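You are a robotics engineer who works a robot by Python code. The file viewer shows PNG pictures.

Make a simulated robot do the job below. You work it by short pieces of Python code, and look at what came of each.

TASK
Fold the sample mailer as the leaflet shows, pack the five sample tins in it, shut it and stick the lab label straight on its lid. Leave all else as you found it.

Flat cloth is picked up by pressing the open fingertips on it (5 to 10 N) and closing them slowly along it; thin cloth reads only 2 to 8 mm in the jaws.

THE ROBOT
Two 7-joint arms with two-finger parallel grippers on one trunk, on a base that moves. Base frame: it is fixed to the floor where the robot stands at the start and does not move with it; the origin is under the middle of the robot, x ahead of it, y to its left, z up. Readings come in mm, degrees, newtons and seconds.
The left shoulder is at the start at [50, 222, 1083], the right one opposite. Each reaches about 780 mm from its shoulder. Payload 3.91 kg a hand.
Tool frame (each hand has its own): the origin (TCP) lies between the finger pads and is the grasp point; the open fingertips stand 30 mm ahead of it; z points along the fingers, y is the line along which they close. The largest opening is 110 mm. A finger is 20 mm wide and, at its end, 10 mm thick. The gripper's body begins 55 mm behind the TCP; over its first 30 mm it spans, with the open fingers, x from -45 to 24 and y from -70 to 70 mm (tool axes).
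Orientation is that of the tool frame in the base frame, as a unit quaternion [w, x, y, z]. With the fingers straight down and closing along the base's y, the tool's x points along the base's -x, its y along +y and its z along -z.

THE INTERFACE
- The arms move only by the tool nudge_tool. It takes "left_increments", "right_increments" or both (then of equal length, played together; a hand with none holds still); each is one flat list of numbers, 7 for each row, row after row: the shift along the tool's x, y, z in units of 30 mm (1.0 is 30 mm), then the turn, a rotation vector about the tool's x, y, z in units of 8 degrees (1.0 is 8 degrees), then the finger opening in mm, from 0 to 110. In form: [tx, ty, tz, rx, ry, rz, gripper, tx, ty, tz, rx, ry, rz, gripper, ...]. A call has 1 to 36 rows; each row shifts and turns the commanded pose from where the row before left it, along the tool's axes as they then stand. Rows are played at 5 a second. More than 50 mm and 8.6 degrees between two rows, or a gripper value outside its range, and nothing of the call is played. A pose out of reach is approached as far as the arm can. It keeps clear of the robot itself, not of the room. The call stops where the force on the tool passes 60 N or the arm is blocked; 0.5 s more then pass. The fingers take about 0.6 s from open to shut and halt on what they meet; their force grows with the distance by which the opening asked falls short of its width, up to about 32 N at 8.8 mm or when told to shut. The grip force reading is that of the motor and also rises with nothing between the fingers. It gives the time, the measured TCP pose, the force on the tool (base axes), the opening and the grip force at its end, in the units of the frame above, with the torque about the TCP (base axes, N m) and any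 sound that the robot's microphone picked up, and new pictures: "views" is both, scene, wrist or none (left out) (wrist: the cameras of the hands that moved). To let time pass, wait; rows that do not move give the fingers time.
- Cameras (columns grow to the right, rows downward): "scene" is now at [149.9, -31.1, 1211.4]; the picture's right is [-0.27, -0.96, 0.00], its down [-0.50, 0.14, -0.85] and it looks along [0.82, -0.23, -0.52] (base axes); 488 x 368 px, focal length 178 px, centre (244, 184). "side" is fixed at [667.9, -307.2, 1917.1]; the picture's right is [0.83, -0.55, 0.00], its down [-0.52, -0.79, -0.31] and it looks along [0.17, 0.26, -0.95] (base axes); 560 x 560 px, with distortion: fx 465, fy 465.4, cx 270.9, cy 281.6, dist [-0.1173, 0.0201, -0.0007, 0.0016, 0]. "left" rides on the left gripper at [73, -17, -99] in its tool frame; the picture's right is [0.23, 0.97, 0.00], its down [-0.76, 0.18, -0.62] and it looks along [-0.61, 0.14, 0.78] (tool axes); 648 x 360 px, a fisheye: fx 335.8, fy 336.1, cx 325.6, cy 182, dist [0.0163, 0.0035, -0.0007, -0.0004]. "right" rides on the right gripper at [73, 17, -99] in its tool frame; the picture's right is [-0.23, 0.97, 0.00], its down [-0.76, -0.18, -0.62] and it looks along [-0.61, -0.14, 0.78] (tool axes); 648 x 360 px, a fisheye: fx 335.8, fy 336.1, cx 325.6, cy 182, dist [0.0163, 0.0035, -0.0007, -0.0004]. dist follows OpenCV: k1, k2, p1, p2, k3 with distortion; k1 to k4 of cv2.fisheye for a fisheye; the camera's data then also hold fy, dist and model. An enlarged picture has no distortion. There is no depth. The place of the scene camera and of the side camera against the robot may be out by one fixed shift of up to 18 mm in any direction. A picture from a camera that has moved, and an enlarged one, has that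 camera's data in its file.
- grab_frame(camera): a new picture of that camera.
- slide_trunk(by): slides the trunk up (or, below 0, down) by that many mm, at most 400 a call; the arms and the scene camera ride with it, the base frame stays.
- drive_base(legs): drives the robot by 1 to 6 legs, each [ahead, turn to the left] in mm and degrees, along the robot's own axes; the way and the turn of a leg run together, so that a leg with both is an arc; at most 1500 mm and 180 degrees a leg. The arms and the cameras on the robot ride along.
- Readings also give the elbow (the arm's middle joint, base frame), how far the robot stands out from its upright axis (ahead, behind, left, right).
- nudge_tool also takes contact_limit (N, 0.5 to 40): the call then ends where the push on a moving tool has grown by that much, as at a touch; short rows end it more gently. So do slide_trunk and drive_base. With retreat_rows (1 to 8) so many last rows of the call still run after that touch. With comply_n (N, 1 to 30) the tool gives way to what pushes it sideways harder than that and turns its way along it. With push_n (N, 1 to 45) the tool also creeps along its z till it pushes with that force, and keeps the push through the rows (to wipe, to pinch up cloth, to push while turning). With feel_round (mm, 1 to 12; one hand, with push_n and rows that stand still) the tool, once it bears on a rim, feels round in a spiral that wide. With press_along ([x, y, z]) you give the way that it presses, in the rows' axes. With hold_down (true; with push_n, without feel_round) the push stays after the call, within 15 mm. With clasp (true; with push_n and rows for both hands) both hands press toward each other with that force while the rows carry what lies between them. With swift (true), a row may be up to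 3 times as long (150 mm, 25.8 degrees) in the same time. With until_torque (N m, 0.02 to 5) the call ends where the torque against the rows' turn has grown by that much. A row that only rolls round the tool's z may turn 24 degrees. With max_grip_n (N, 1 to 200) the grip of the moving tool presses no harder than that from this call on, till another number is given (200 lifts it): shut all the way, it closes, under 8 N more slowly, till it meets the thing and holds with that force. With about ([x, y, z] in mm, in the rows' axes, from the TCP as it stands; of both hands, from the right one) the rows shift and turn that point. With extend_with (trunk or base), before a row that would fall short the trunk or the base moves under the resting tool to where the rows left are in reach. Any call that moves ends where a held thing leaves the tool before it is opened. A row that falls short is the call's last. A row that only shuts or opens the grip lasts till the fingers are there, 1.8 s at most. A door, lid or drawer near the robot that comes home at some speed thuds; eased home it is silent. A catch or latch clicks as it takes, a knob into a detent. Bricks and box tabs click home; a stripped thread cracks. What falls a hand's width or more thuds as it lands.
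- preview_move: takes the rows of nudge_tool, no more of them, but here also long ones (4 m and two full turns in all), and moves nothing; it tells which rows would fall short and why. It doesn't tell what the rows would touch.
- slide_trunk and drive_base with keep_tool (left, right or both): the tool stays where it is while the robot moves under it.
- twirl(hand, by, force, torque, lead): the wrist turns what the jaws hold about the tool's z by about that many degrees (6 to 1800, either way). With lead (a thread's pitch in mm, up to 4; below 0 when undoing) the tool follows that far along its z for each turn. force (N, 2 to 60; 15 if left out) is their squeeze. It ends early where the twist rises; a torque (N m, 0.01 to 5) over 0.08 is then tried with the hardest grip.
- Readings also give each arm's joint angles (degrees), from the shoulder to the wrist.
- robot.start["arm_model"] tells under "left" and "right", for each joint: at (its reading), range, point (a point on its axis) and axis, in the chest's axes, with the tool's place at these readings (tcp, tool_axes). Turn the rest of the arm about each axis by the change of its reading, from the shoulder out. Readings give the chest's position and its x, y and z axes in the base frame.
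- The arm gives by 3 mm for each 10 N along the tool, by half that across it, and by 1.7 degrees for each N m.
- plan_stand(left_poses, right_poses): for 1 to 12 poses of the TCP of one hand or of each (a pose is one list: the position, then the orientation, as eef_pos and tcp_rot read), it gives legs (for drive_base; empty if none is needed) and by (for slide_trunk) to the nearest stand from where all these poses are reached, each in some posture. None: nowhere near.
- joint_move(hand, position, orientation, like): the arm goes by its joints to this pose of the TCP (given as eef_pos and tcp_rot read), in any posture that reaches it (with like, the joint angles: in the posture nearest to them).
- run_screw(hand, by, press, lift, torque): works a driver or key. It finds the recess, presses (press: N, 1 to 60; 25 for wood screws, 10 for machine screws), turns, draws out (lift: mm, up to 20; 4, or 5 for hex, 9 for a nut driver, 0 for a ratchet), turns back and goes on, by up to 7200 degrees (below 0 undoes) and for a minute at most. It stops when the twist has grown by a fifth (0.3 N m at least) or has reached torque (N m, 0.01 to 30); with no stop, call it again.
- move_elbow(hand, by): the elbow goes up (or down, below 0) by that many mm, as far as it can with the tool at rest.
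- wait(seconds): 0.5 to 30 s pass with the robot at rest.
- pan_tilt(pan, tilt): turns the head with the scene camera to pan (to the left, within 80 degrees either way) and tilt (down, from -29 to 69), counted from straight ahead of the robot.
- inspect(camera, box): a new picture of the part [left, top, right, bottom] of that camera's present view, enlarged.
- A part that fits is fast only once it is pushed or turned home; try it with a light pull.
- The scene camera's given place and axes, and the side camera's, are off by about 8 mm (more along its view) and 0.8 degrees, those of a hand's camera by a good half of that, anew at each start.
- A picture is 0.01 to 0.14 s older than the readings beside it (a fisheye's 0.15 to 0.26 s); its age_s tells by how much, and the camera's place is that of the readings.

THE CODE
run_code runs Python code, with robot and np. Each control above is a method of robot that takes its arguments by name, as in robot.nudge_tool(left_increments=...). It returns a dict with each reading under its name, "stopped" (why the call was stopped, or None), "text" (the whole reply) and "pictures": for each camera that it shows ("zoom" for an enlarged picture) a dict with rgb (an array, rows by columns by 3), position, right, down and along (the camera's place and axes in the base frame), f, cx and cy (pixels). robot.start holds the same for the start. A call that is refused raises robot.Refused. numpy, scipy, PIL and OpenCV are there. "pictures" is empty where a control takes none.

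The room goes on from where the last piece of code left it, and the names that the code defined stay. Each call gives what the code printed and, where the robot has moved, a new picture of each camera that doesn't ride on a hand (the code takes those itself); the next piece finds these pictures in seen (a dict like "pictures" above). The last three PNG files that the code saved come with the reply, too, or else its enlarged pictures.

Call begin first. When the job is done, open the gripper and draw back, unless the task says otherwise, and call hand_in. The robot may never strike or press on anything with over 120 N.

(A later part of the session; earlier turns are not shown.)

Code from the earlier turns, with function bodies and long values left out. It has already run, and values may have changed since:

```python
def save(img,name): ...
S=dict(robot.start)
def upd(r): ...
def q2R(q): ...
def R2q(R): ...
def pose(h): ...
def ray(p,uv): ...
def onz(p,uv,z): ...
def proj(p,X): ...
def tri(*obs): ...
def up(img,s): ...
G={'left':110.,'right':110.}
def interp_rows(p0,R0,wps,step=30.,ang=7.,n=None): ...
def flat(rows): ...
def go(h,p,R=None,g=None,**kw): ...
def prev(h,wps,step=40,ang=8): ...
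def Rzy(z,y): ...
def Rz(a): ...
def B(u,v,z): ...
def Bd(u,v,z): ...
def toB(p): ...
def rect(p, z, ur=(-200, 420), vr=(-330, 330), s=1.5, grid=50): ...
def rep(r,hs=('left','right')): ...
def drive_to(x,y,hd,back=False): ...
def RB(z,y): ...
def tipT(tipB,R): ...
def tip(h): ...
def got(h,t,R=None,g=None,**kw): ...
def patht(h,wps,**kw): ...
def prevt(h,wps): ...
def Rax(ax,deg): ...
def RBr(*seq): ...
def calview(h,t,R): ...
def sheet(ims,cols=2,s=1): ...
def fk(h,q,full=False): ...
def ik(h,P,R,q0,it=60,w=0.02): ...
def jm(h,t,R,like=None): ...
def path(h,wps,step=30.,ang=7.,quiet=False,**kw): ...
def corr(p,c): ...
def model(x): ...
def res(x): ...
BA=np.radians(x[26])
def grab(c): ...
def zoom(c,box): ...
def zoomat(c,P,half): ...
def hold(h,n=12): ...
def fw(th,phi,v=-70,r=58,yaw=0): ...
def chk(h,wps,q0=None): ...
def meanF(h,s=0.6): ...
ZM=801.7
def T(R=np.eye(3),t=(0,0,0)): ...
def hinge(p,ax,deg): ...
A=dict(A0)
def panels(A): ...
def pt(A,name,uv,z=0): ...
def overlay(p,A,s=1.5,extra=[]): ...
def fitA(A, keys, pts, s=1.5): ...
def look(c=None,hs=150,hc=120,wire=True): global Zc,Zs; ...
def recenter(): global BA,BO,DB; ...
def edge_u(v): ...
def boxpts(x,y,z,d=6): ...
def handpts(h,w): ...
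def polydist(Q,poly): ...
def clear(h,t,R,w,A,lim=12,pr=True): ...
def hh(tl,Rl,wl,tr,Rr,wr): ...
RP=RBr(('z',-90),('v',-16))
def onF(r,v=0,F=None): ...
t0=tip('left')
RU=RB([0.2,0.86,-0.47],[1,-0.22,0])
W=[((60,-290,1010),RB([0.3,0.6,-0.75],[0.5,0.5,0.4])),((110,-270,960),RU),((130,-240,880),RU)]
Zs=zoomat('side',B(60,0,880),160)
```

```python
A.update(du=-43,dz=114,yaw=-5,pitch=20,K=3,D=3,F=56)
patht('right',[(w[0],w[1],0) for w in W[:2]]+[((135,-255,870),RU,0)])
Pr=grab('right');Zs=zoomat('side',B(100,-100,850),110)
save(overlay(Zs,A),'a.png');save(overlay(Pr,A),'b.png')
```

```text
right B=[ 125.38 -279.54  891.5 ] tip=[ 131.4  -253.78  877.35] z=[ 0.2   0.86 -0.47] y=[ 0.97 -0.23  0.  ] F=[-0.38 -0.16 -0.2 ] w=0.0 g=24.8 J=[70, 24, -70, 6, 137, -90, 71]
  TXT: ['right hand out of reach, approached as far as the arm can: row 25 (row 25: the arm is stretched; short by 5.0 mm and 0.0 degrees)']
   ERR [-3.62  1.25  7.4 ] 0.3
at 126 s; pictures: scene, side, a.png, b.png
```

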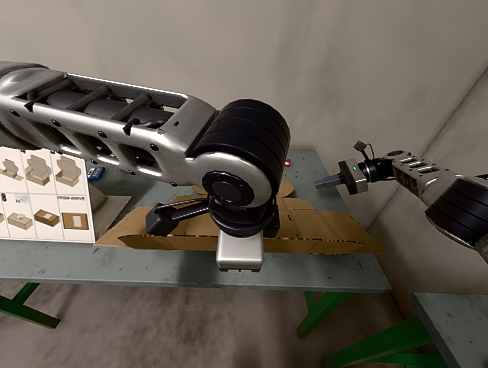

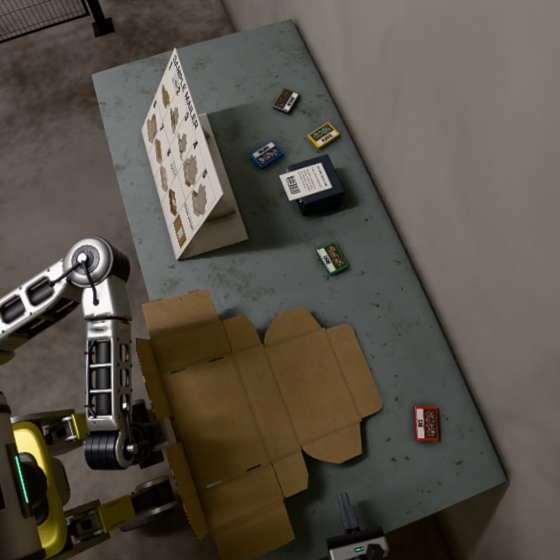

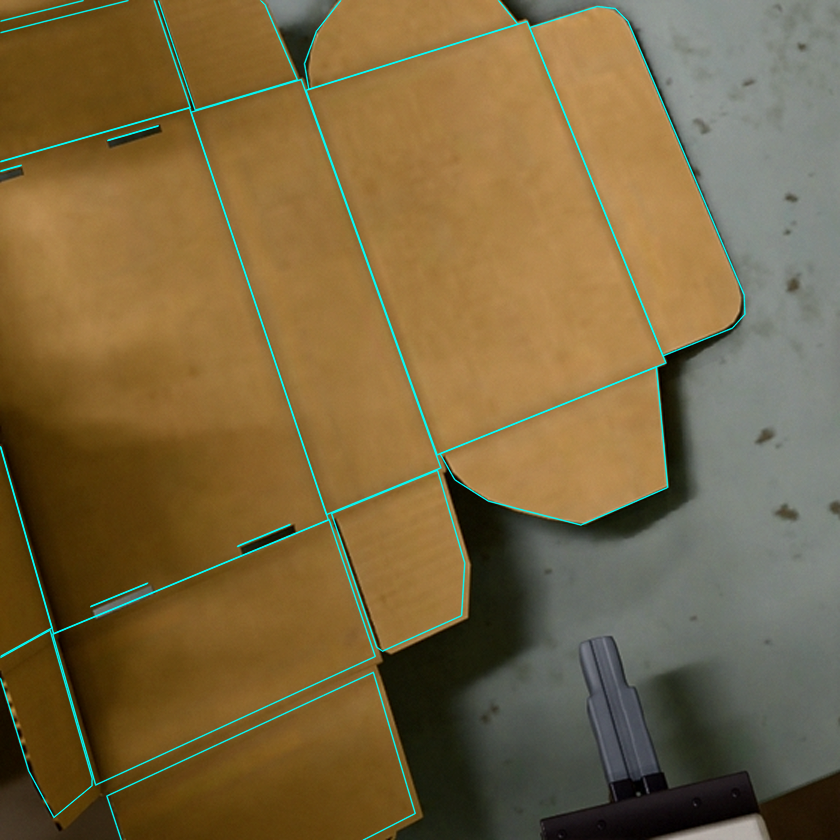

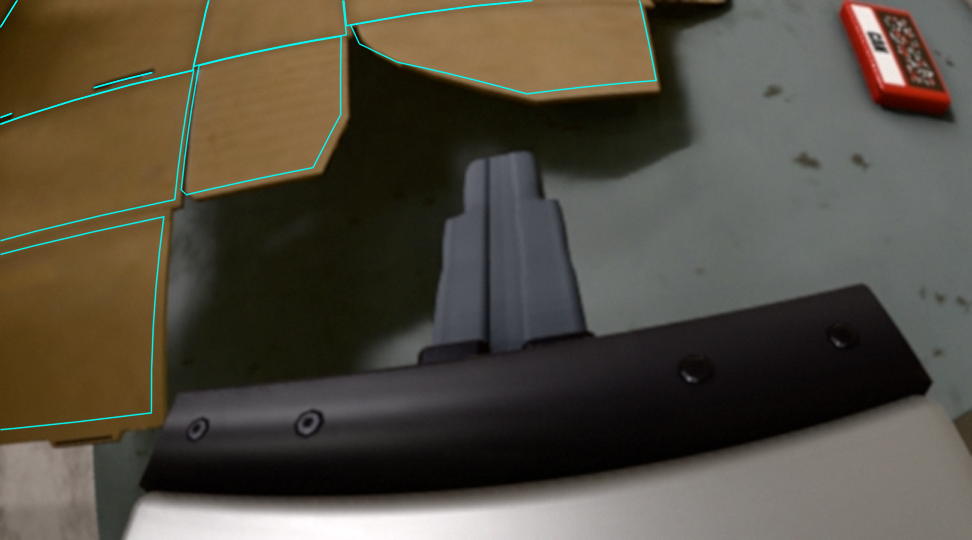

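```python
fitA(A,['du','dv','dz','yaw','pitch','K','D'],[(Zs,'WR',(288,-182),(667,488)),(Zs,'WR',(227,-182),(584,526)),(Zs,'KR',(139,-201),(467,618)),(Zs,'IR',(76,-282),(422,817)),(Zs,'base',(43.5,120.5),(134,137)),(Zs,'base',(-43.5,-120.5),(122,601)),(Pr,'WR',(288,-182),(660,90)),(Pr,'WR',(227,-182),(534,100)),(Pr,'KR',(139,-201),(323,172)),(Pr,'IR',(76,-282),(163,424))])
r=upd(robot.slide_trunk(by=-50,keep_tool='both'));rep(r)
def armclear(h,q,A,rad=50):
    _,_,pts,_=fk(h,q,True);X=np.array([toB(p) for p in np.linspace(pts[3],pts[5],30)])
    o=[(n,round(polydist((X-M[:3,3])@M[:3,:3],poly).min()-rad)) for n,(M,poly) in panels(A).items() if not n.startswith('slot')]
    return [x for x in o if x[1]<25]
print(pt(A,'WR',(185,-155)),pt(A,'D',(175,-115)))
for RU in (RB([0.15,0.85,-0.5],[1,-0.17,0]),RB([0.1,0.8,-0.6],[1,-0.12,0])):
  for t in ((112,-200,822),(118,-150,818),(120,-130,818)):
    q=chk('right',[(t,RU)]);clear('right',t,RU,0,A);print(armclear('right',q,A))
print(toB(S['right_elbow']))
```

```text
{'du': -43.9, 'dv': -3.9, 'dz': 107.4, 'yaw': -4.5, 'pitch': 16.6, 'K': 0.5, 'D': 0.1} res [ 1.3  0.2  0.1  0.3  0.3  0.   0.1 -0.5 -0.   1.8  0.4 -0.1 -0.4 -0.1 -0.1  0.5 -1.1  0.1  0.2 -1.3]
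 left B=[-132.32    2.13 1003.  ] tip=[-125.04    2.32  973.9 ] z=[ 0.24  0.01 -0.97] y=[ 0.97 -0.09  0.24] F=[-1.41  0.6  -1.  ] w=2.6 g=32.2 J=[99, 14, -91, 122, 85, -92, 16]
 right B=[ 125.74 -279.89  891.3 ] tip=[ 131.82 -254.15  877.14] z=[ 0.2   0.86 -0.47] y=[ 0.97 -0.23  0.  ] F=[-0.03  0.2   0.6 ] w=0.0 g=25.3 J=[71, 22, -79, 2, 145, -91, 69]
  TXT: ['right hand out of reach, approached as far as the arm can: row 1']
[ 120.95 -172.35  857.15] [ 114.5  -131.72  859.91]
   [ 112 -200  822] [  85  -22  -73    3  135 -114  -29] err 411.9 137.4 elbow [-139.  -89. 1140.]
   clear right [ 112 -200  822] []
[]
   [ 118 -150  818] [  84  -22  -73    3  135 -114  -17] err 371.0 125.5 elbow [-140.  -89. 1132.]
   clear right [ 118 -150  818] [('fing', 'table', 9), ('fing', 'KR', 10), ('fing', 'WR', 5), ('body', 'KR', -1)]
[]
   [ 120 -130  818] [  83  -22  -72    3  135 -114  -12] err 354.4 121.0 elbow [-140.  -89. 1130.]
   clear right [ 120 -130  818] [('fing', 'table', 9), ('fing', 'KR', 6), ('fing', 'WR', -1), ('body', 'KR', -1)]
[]
   [ 112 -200  822] [  80  -22  -77    3  131 -114  -21] err 377.3 127.6 elbow [-142.  -89. 1112.]
   clear right [ 112 -200  822] []
[]
   [ 118 -150  818] [  79  -22  -77    3  131 -114   -7] err 336.6 115.6 elbow [-143.  -89. 1109.]
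   clear right [ 118 -150  818] [('fing', 'table', 10), ('fing', 'KR', 10), ('fing', 'WR', 0), ('body', 'KR', -1)]
[]
   [ 120 -130  818] [  79  -22  -76    3  130 -114   -2] err 320.1 111.0 elbow [-143.  -89. 1109.]
   clear right [ 120 -130  818] [('fing', 'table', 10), ('fing', 'KR', 9), ('fing', 'WR', -1), ('body', 'KR', -1)]
[]
[-152.9  -311.99 1069.5 ]
at 127 s; pictures: scene, side
```

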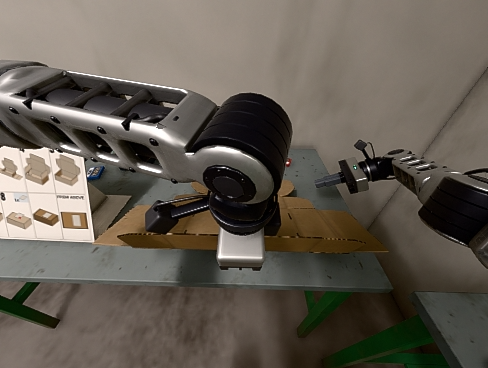

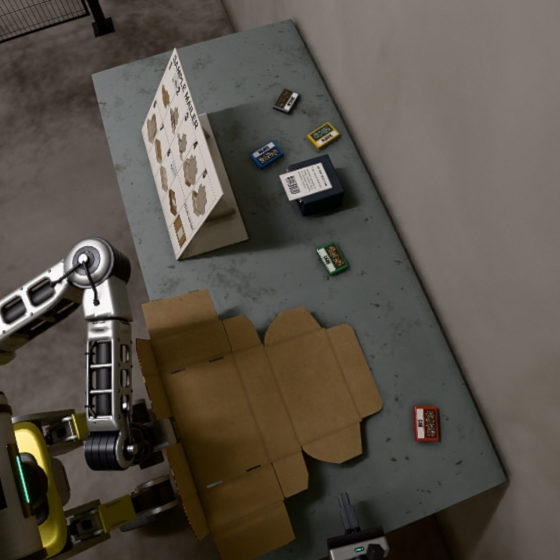

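```python
def chk(h,wps,q0=None):
    q=np.array(S[h+'_joint angles'] if q0 is None else q0,float)
    for w in wps:
        t,R=w[:2];q[3]=max(q[3],30)
        q,e,a,pts=ik(h,tipT(t,R),R,q)
        print('  ',np.round(t),np.round(q).astype(int),'err',round(e,1),round(a,1),'elbow',np.round(toB(pts[3])))
    return q
patht('left',[(tip('left')+[-30,3,0],None,0)],step=8,quiet=True);A['du']-=30;A['dv']+=3
RU=RB([0.1,0.86,-0.5],[1,-0.11,0])
patht('right',[((105,-235,880),RU,0)])
r=upd(robot.slide_trunk(by=-45,keep_tool='both'));rep(r);print(S['chest position'])
for t in ((100,-215,822),(105,-175,818),(107,-157,818)):
    q=chk('right',[(t,RU)]);clear('right',t,RU,0,A);print(armclear('right',q,A))
print(toB(S['right_elbow']),armclear('right',S['right_joint angles'],A))
```

```text
right B=[  99.06 -264.01  896.2 ] tip=[ 101.84 -238.19  881.19] z=[ 0.09  0.86 -0.5 ] y=[ 0.99 -0.11  0.  ] F=[0.56 0.99 1.1 ] w=0.0 g=25.1 J=[68, 37, -77, 35, 141, -83, 78]
 left B=[-163.78    4.85 1002.8 ] tip=[-156.5     5.04  973.7 ] z=[ 0.24  0.01 -0.97] y=[ 0.97 -0.09  0.24] F=[-0.68 -0.2  -1.  ] w=2.6 g=31.5 J=[104, 13, -84, 125, 94, -96, 21]
 right B=[ 101.04 -264.42  897.1 ] tip=[ 103.92 -238.59  882.11] z=[ 0.1   0.86 -0.5 ] y=[ 0.99 -0.11  0.  ] F=[-0.66 -0.3   0.9 ] w=0.0 g=25.2 J=[71, 41, -75, 42, 139, -82, 84]
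[186.2, -133.5, 1113.8]
   [ 100 -215  822] [ 55  32 -42  40 111 -86  85] err 0.0 0.0 elbow [-204. -361.  976.]
   clear right [ 100 -215  822] []
[]
   [ 105 -175  818] [ 53  30 -43  45 110 -81  89] err 0.0 0.0 elbow [-203. -350.  967.]
   clear right [ 105 -175  818] [('fing', 'table', 9), ('fing', 'WR', 6)]
[]
   [ 107 -157  818] [ 53  29 -43  47 110 -79  91] err 0.0 0.0 elbow [-201. -346.  964.]
   clear right [ 107 -157  818] [('fing', 'table', 9), ('fing', 'WR', -1), ('body', 'KR', 2)]
[('IR', 24)]
[-199.91 -394.87 1043.7 ] []
at 132 s; pictures: scene, side
```

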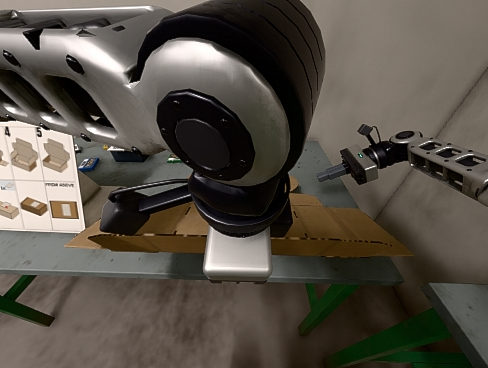

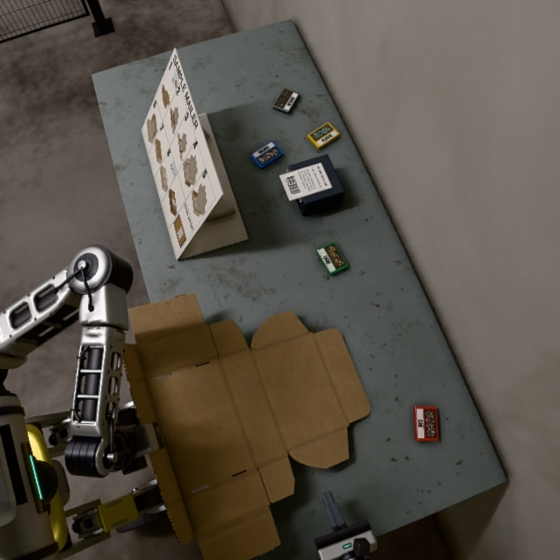

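```python
patht('right',[((100,-220,824),RU,0),((101,-175,819),RU,0),((102,-158,819),RU,0)],step=10,contact_limit=5)
Pr=grab('right');save(overlay(Pr,A),'a.png')
print(pt(A,'base',(-82.5,0)),pt(A,'WR',(196,-160)))
```

```text
right B=[  98.55 -181.86  833.3 ] tip=[ 101.4  -156.04  818.29] z=[ 0.1   0.86 -0.5 ] y=[ 0.99 -0.11  0.  ] F=[ 0.03 -0.2  -0.1 ] w=0.0 g=25.2 J=[65, 36, -77, 50, 139, -69, 85]
[-152.72    5.3   932.67] [ 101.09 -175.17  854.12]
at 137 s; pictures: scene, side, a.png
```

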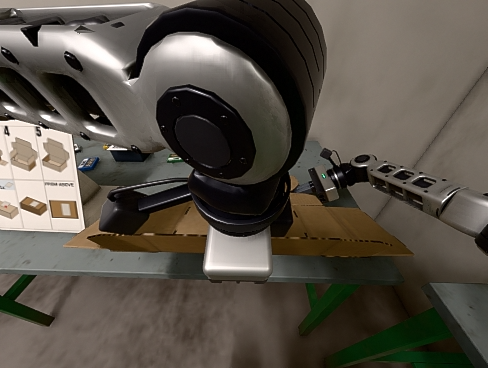

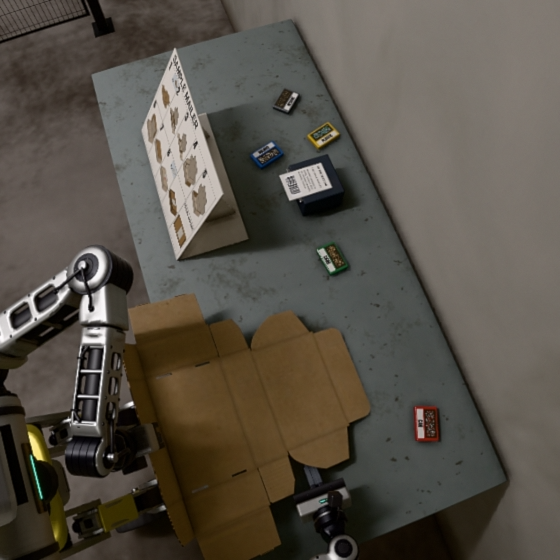

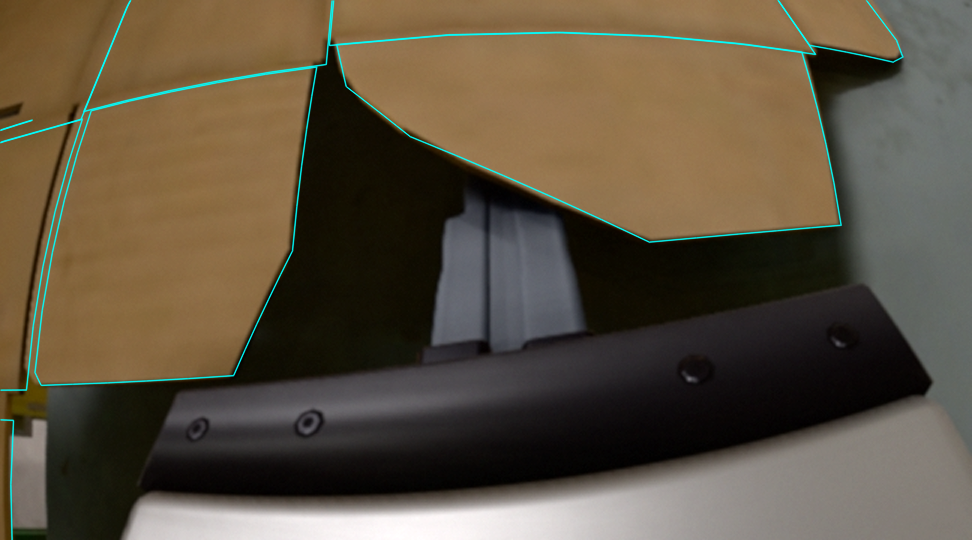

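```python
patht('left',[((-162,6,900),RBr(('z',-95),('v',-12)),0),((-166,6,836),RBr(('z',-95),('v',-10)),0)],step=10,contact_limit=8)
print(meanF('left'),meanF('right'))
A.update(du=-80,dv=-1,dz=8,pitch=-7,K=0,D=0,F=74)
Pr=grab('right');Zs=zoomat('side',B(0,0,830),150);save(overlay(Zs,A),'a.png');save(overlay(Pr,A),'b.png')
```

```text
left B=[-170.25    4.18  864.5 ] tip=[-164.92    3.93  834.98] z=[ 0.18 -0.01 -0.98] y=[ 0.98 -0.08  0.18] F=[0.46 0.98 0.8 ] w=2.6 g=32.2 J=[89, 12, -102, 125, 72, -86, 24]
[0.6  0.7  0.32] [-0.69 -0.83 -0.89]
at 144 s; pictures: scene, side, a.png, b.png
```

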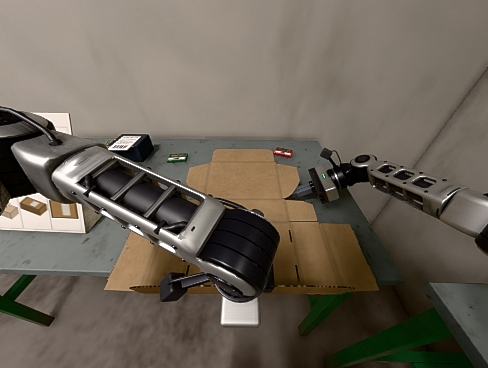

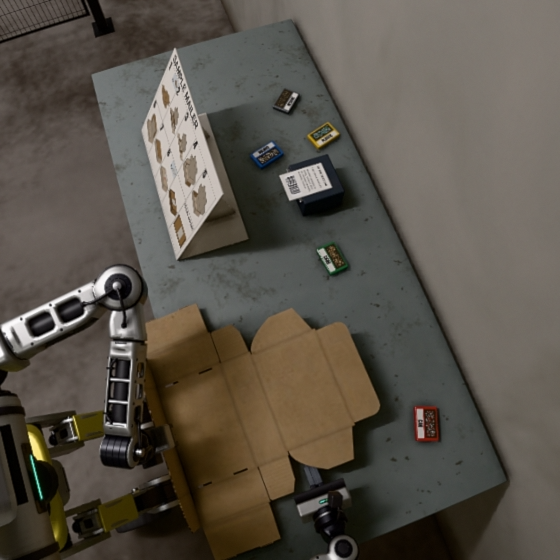

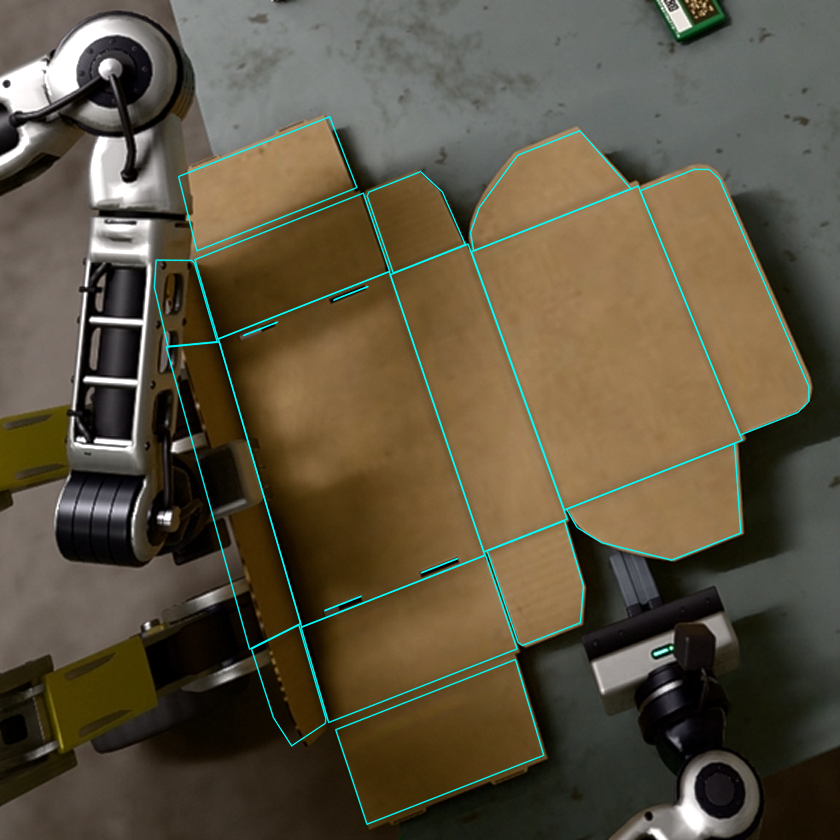

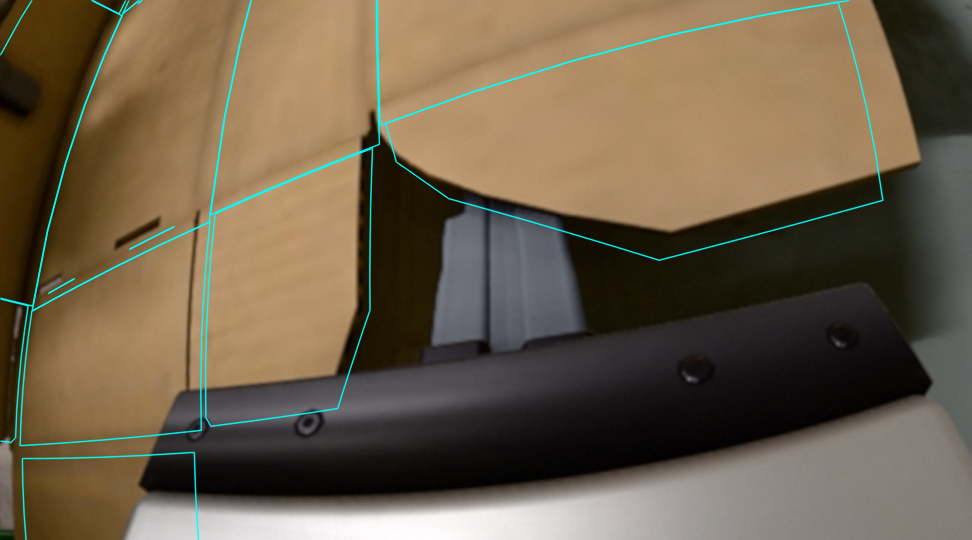

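```python
patht('left',[(tip('left')+[0,0,-4],None,0)],step=4,quiet=True)
patht('left',[(tip('left'),None,30,3)],quiet=True)
t=tip('left');patht('left',[(t+[-12,0,75],None,30)],step=15,quiet=True)
A.update(du=-81,dv=0,dz=0,pitch=0,yaw=-4.5,K=20);recenter()
RH=RBr(('v',-10))
W=[((-40,10,925),RBr(('z',-40),('v',-10))),((15,0,880),RH),((28,0,835),RH)]
patht('left',[(*W[0],30),(*W[1],80),(*W[2],80)])
print(tip('right'))
look(c=(60,0,830))
```

```text
BO [ 548.02 -212.7     0.  ] BA -13.1 table edge u at v=250,0,-250: [-40, -45, -49]
 left B=[ 22.39  -1.87 865.1 ] tip=[ 27.49  -1.77 835.54] z=[ 0.17  0.   -0.99] y=[0. 1. 0.] F=[ 1.36  0.32 -0.8 ] w=80.3 g=0.0 J=[86, 16, -96, 105, 75, -84, 90]
[ 194.41 -142.93  818.19]
at 151 s; pictures: scene, side, a.png, b.png
```

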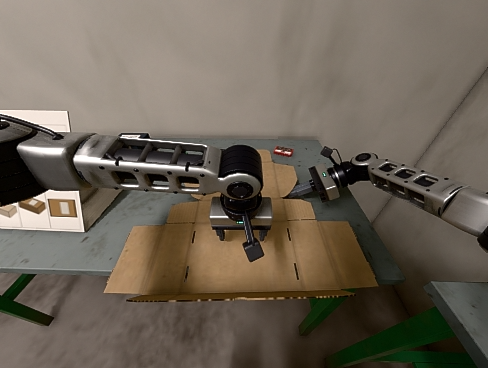

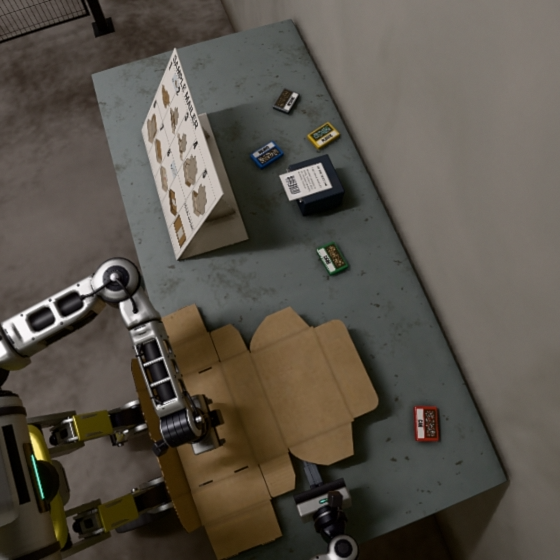

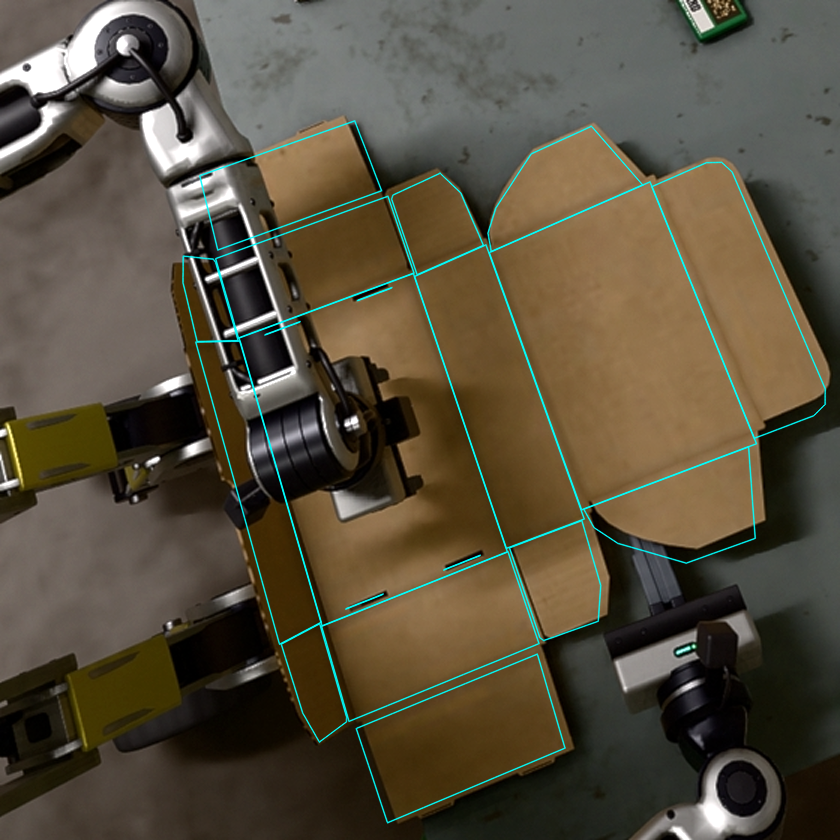

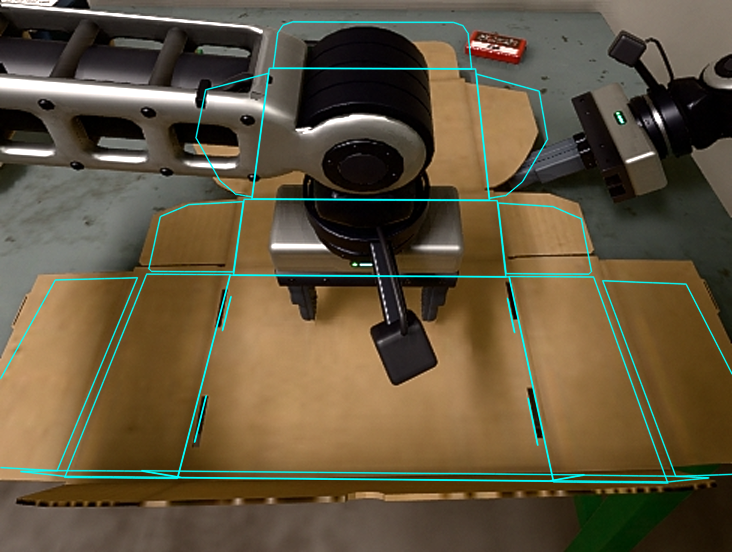

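```python
def path2(WL,WR,step=20.,ang=6.,quiet=False,**kw):
    # tip waypoints (t,R,g) for both hands, same count
    cur={h:pose(h) for h in('left','right')};rows={'left':[],'right':[]}
    for wl,wr in zip(WL,WR):
        tg={};n=1
        for h,w in(('left',wl),('right',wr)):
            R=cur[h][1] if w[1] is None else w[1]; p=cur[h][0] if w[0] is None else tipT(w[0],R)
            G[h]=G[h] if w[2] is None else w[2]; tg[h]=(p,R,G[h])
            n=max(n,len(interp_rows(*cur[h],[tg[h]],step,ang)))
        for h in tg: rows[h]+=interp_rows(*cur[h],[tg[h]],n=n);cur[h]=tg[h][:2]
    for i in range(0,len(rows['left']),36):
        r=upd(robot.nudge_tool(left_increments=flat(rows['left'][i:i+36]),right_increments=flat(rows['right'][i:i+36]),**kw))
        if r['stopped']: break
    e=[np.linalg.norm(pose(h)[0]-cur[h][0]) for h in cur];r['bad']=max(e)>6
    if not quiet or r['stopped'] or r['bad']: rep(r);print('   err',np.round(e,1))
    return r
tr=tip('right')
path2([((28,0,807),RH,80)],[(tr+[-5,0,0],None,0)],step=4)
hold('left',28)
print(meanF('right'))
A.update(K=20,WR=15)
look(c=(60,0,830));Pr=grab('right');save(overlay(Pr,A),'c.png')
```

```text
left B=[ 24.35   2.08 839.6 ] tip=[ 29.53   2.02 810.05] z=[ 0.17 -0.   -0.98] y=[-0.01  1.   -0.  ] F=[ 0.75 -0.13  4.8 ] w=80.2 g=0.1 J=[84, 16, -98, 104, 71, -82, 90]
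 right B=[ 187.28 -167.99  832.6 ] tip=[ 188.14 -142.03  817.59] z=[ 0.03  0.87 -0.5 ] y=[ 1.   -0.03  0.  ] F=[ 0.11 -0.49 -1.9 ] w=0.0 g=25.3 J=[65, 37, -77, 52, 138, -68, 86]
   err [4.  1.7]
 left B=[ 25.14   1.75 834.4 ] tip=[ 30.32   1.76 804.85] z=[ 0.17  0.   -0.99] y=[-0.01  1.   -0.  ] F=[-5.32  5.64 27.6 ] w=80.2 g=0.0 J=[83, 16, -98, 104, 71, -81, 90]
  TXT: ['left_mean force: [-2.08, 3.22, 16.13]', 'left_still pressing with: 28', 'right_mean force: [-0.3, -0.23, -2.83]']
[ 0.71 -0.19 -2.92]
at 155 s; pictures: scene, side, a.png, b.png, c.png
```

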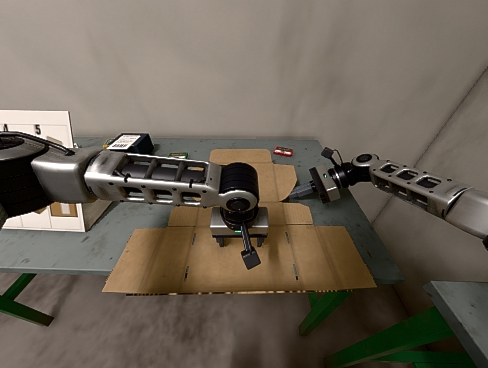

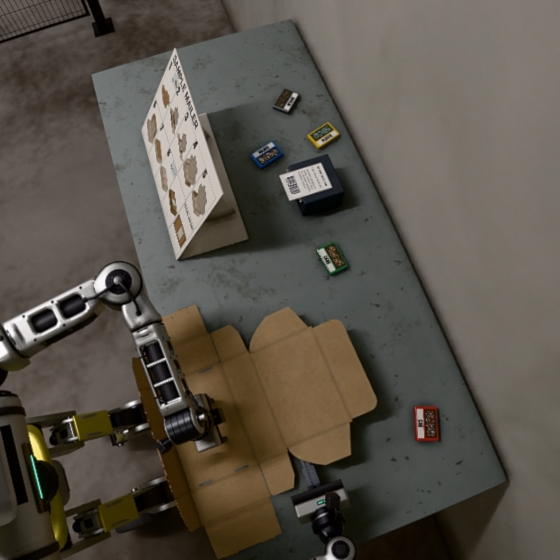

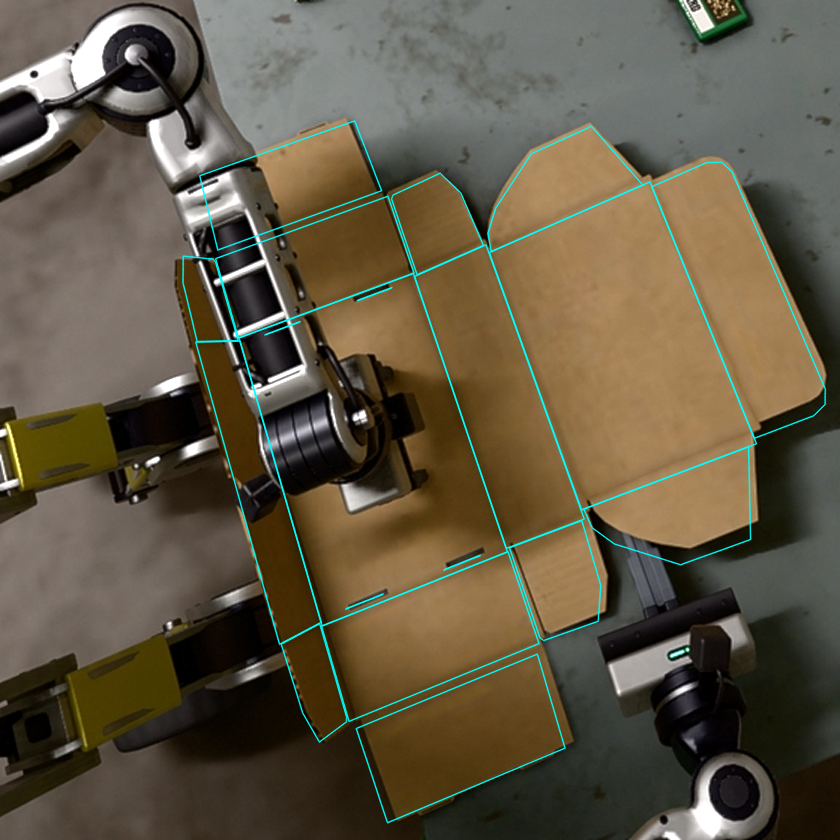

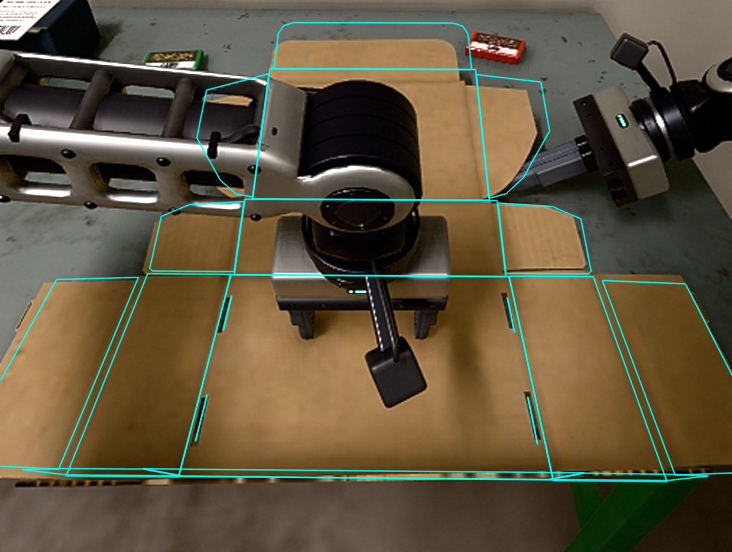

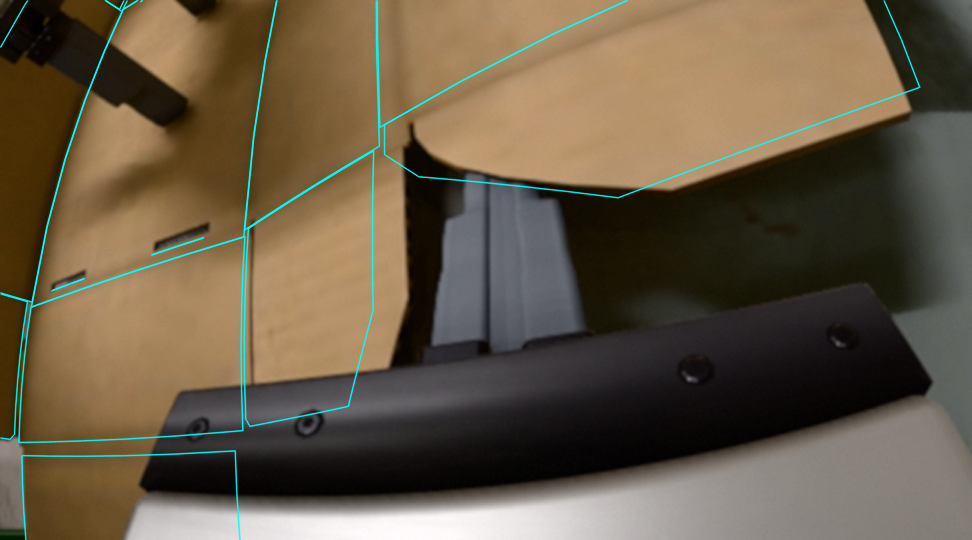

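```python
fitA(A,['du','dv','yaw','K','D','WR','F'],[(Zs,'WR',(288,-182),(758,520)),(Zs,'WR',(227,-182),(692,548)),(Zs,'KR',(139,-201),(607,610)),(Zs,'IR',(76,-282),(572,742)),(Zs,'IL',(76,282),(347,119)),(Zs,'base',(43.5,120.5),(373,294)),(Zs,'base',(-43.5,-120.5),(367,599)),(Pr,'WR',(288,-182),(910,115)),(Pr,'WR',(227,-182),(675,190)),(Zc,'WR',(288,-182),(528,90)),(Zc,'KR',(139,-201),(579,218)),(Zc,'FL',(-139,201),(16,485))])
recenter();print(tip('right'),tip('left'))
def kw_(K,r=107,off=11,v=-126,pitch=30,yaw=0):
    k=np.radians(K);t=np.array([82.5+r*np.cos(k)+off*np.sin(k),v,ZM+r*np.sin(k)-off*np.cos(k)])
    p,y=np.radians(pitch),np.radians(yaw)
    return t,RB([np.sin(y)*np.cos(p),np.cos(y)*np.cos(p),-np.sin(p)],[np.cos(y),-np.sin(y),0])
q=None
for K,pi,ya in((20,28,0),(35,20,0),(50,15,0),(70,15,-5),(90,15,-10),(110,20,-10),(137,25,-10)):
    t,R=kw_(K,pitch=pi,yaw=ya);a=dict(A,K=K,D=5,WR=12);q=chk('right',[(t,R)],q);clear('right',t,R,0,a);clear('left',tip('left'),pose('left')[1],80,a,lim=20);print(armclear('right',q,a),hh(tip('left'),pose('left')[1],80,t,R,0))
```

```text
{'du': 3.3, 'dv': 0.1, 'yaw': 1.4, 'K': 14.7, 'D': -2.8, 'WR': 16.9, 'F': 67.2} res [ 2.   0.3 -0.2  0.5 -0.1  0.9  2.1 -1.2  2.1  0.6  0.7 -1.1  2.9  0.2 -0.6  0.1 -2.5 -0.1 -0.9 -0.2 -4.1 -2.3  3.3  0.2]
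BO [ 551.25 -213.35    0.  ] BA -11.7 table edge u at v=250,0,-250: [-38, -48, -59]
[ 182.32 -147.02  818.17] [ 27.05   0.91 804.83]
   [ 187. -126.  828.] [ 55  27 -43  46 111 -82  91] err 0.0 0.0 elbow [-100. -342.  960.]
   clear right [ 187. -126.  828.] [('fing', 'D', 4), ('fing', 'WR', -1), ('body', 'WR', 8)]
   clear left [ 27.   1. 805.] [('fing', 'table', 3), ('fing', 'base', 0)]
[] 135
   [ 176. -126.  854.] [ 49  26 -32  50 110 -86  92] err 0.0 0.0 elbow [-112. -341.  942.]
   clear right [ 176. -126.  854.] [('fing', 'D', 6), ('fing', 'WR', -1)]
   clear left [ 27.   1. 805.] [('fing', 'table', 3), ('fing', 'base', 0)]
[] 127
   [ 160. -126.  877.] [ 45  27 -26  58 112 -87  95] err 0.0 0.0 elbow [-129. -349.  927.]
   clear right [ 160. -126.  877.] [('fing', 'D', 6), ('fing', 'WR', -1)]
   clear left [ 27.   1. 805.] [('fing', 'table', 3), ('fing', 'base', 0)]
[] 109
   [ 129. -126.  898.] [ 44  31 -28  66 116 -89  99] err 0.0 0.0 elbow [-138. -366.  930.]
   clear right [ 129. -126.  898.] [('fing', 'D', 7), ('fing', 'WR', 2)]
   clear left [ 27.   1. 805.] [('fing', 'table', 3), ('fing', 'base', 0)]
[] 85
   [  94. -126.  909.] [ 42  35 -30  73 121 -90 100] err 0.0 0.0 elbow [-152. -384.  931.]
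   clear right [  94. -126.  909.] [('fing', 'D', 9), ('fing', 'WR', 5)]
   clear left [ 27.   1. 805.] [('fing', 'table', 3), ('fing', 'base', 0)]
[] 64
   [  56. -126.  906.] [ 37  42 -31  87 120 -85 105] err 0.0 0.0 elbow [-180. -412.  934.]
   clear right [  56. -126.  906.] [('fing', 'D', 11), ('fing', 'WR', 3)]
   clear left [ 27.   1. 805.] [('fing', 'table', 3), ('fing', 'base', 0), ('fing', 'D', 19), ('body', 'D', -1), ('body', 'T', -1)]
[] 53
   [  12. -126.  883.] [ 30  49 -31  99 118 -79 106] err 0.0 0.0 elbow [-216. -437.  937.]
   clear right [  12. -126.  883.] [('fing', 'WR', 3)]
   clear left [ 27.   1. 805.] [('fing', 'table', 3), ('fing', 'base', 0), ('fing', 'K', -1), ('fing', 'D', -1), ('body', 'D', -1), ('cam', 'D', -1), ('cam', 'T', 7)]
[] 51
at 155 s; pictures: none, as the robot has not moved
```

```python
for K,pi,ya in((18,28,0),(35,22,0),(50,17,0),(65,15,-4),(80,15,-7),(95,15,-10)):
    t,R=kw_(K,pitch=pi,yaw=ya)
    r=patht('right',[(t,R,0)],step=6,ang=3,quiet=True);print(K,meanF('right'),tip('left'))
    if r['bad']: break
A.update(K=93,D=3,WR=15)
look(c=(60,0,880));Pr=grab('right');save(overlay(Pr,A),'c.png')
```

```text
18 [ 1.4  -7.74 -2.38] [ 29.51   2.49 804.1 ]
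35 [-1.57 -4.4  -6.11] [ 29.85   2.6  804.11]
50 [-0.14 -2.48 -5.58] [ 29.94   2.62 804.11]
65 [ 1.92 -1.87 -3.14] [ 29.96   2.52 804.11]
80 [ 1.8  -0.98 -2.81] [ 29.96   2.52 804.11]
95 [ 1.84 -1.33 -1.26] [ 29.92   2.51 804.13]
at 167 s; pictures: scene, side, a.png, b.png, c.png
```

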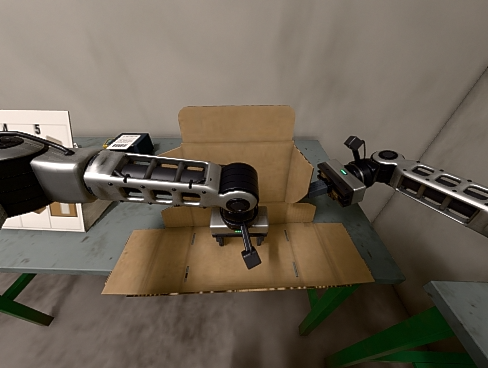

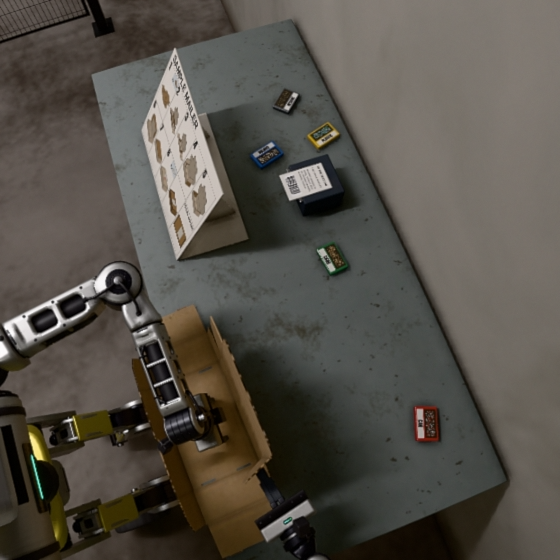

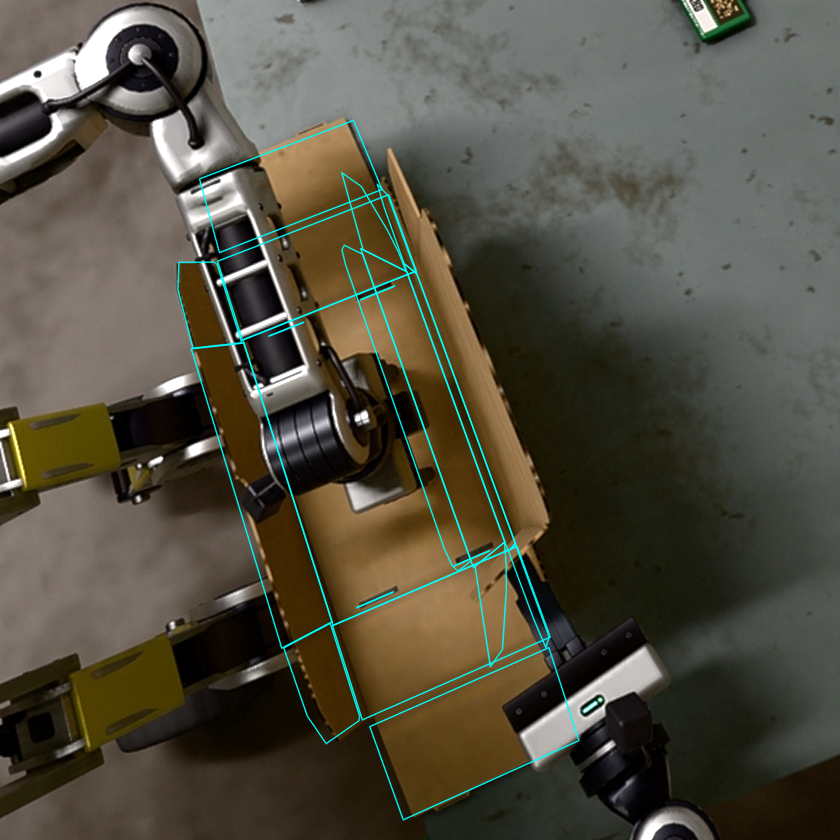

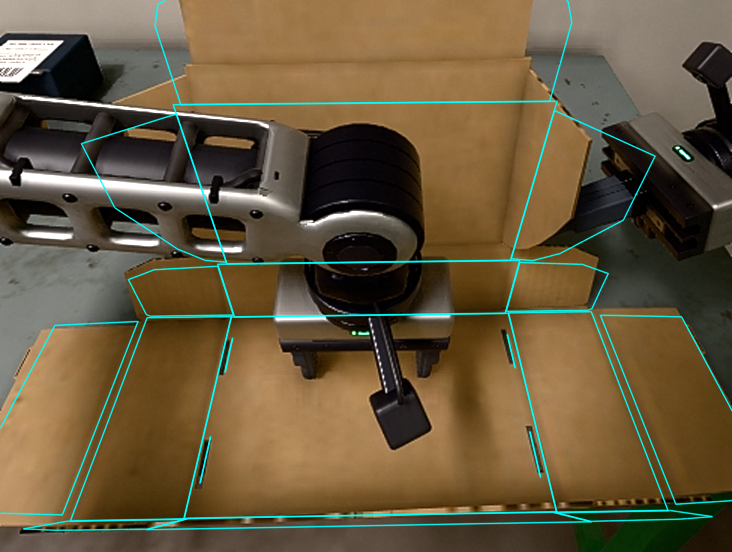

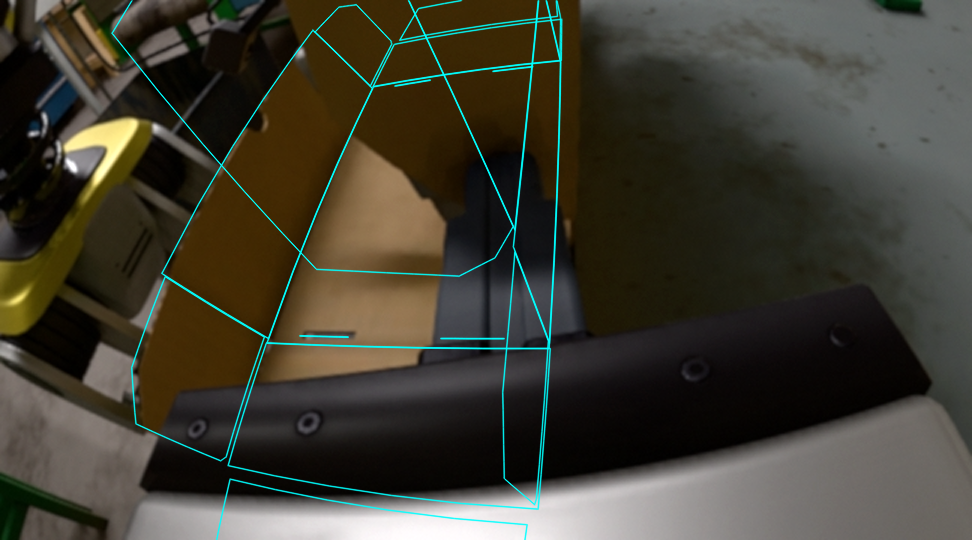

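```python
t,R=kw_(70,pitch=15,yaw=-5,v=-140);t2,R2=kw_(50,pitch=20,yaw=0,v=-165,off=18)
patht('right',[(t,R,0),(t2,R2,0),(t2+[0,-40,5],R2,0)],step=8,ang=4)
A.update(K=45,D=0,WR=40)
look(c=(60,0,880));Pr=grab('right');save(overlay(Pr,A),'c.png')
```

```text
right B=[ 165.64 -233.18  884.6 ] tip=[ 165.69 -205.01  874.27] z=[ 0.    0.94 -0.34] y=[ 1. -0.  0.] F=[ 0.04 -0.2  -0.6 ] w=0.0 g=25.6 J=[62, 41, -63, 47, 140, -85, 82]
  TXT: ['left_still pressing with: 28']
at 171 s; pictures: scene, side, a.png, b.png, c.png
```

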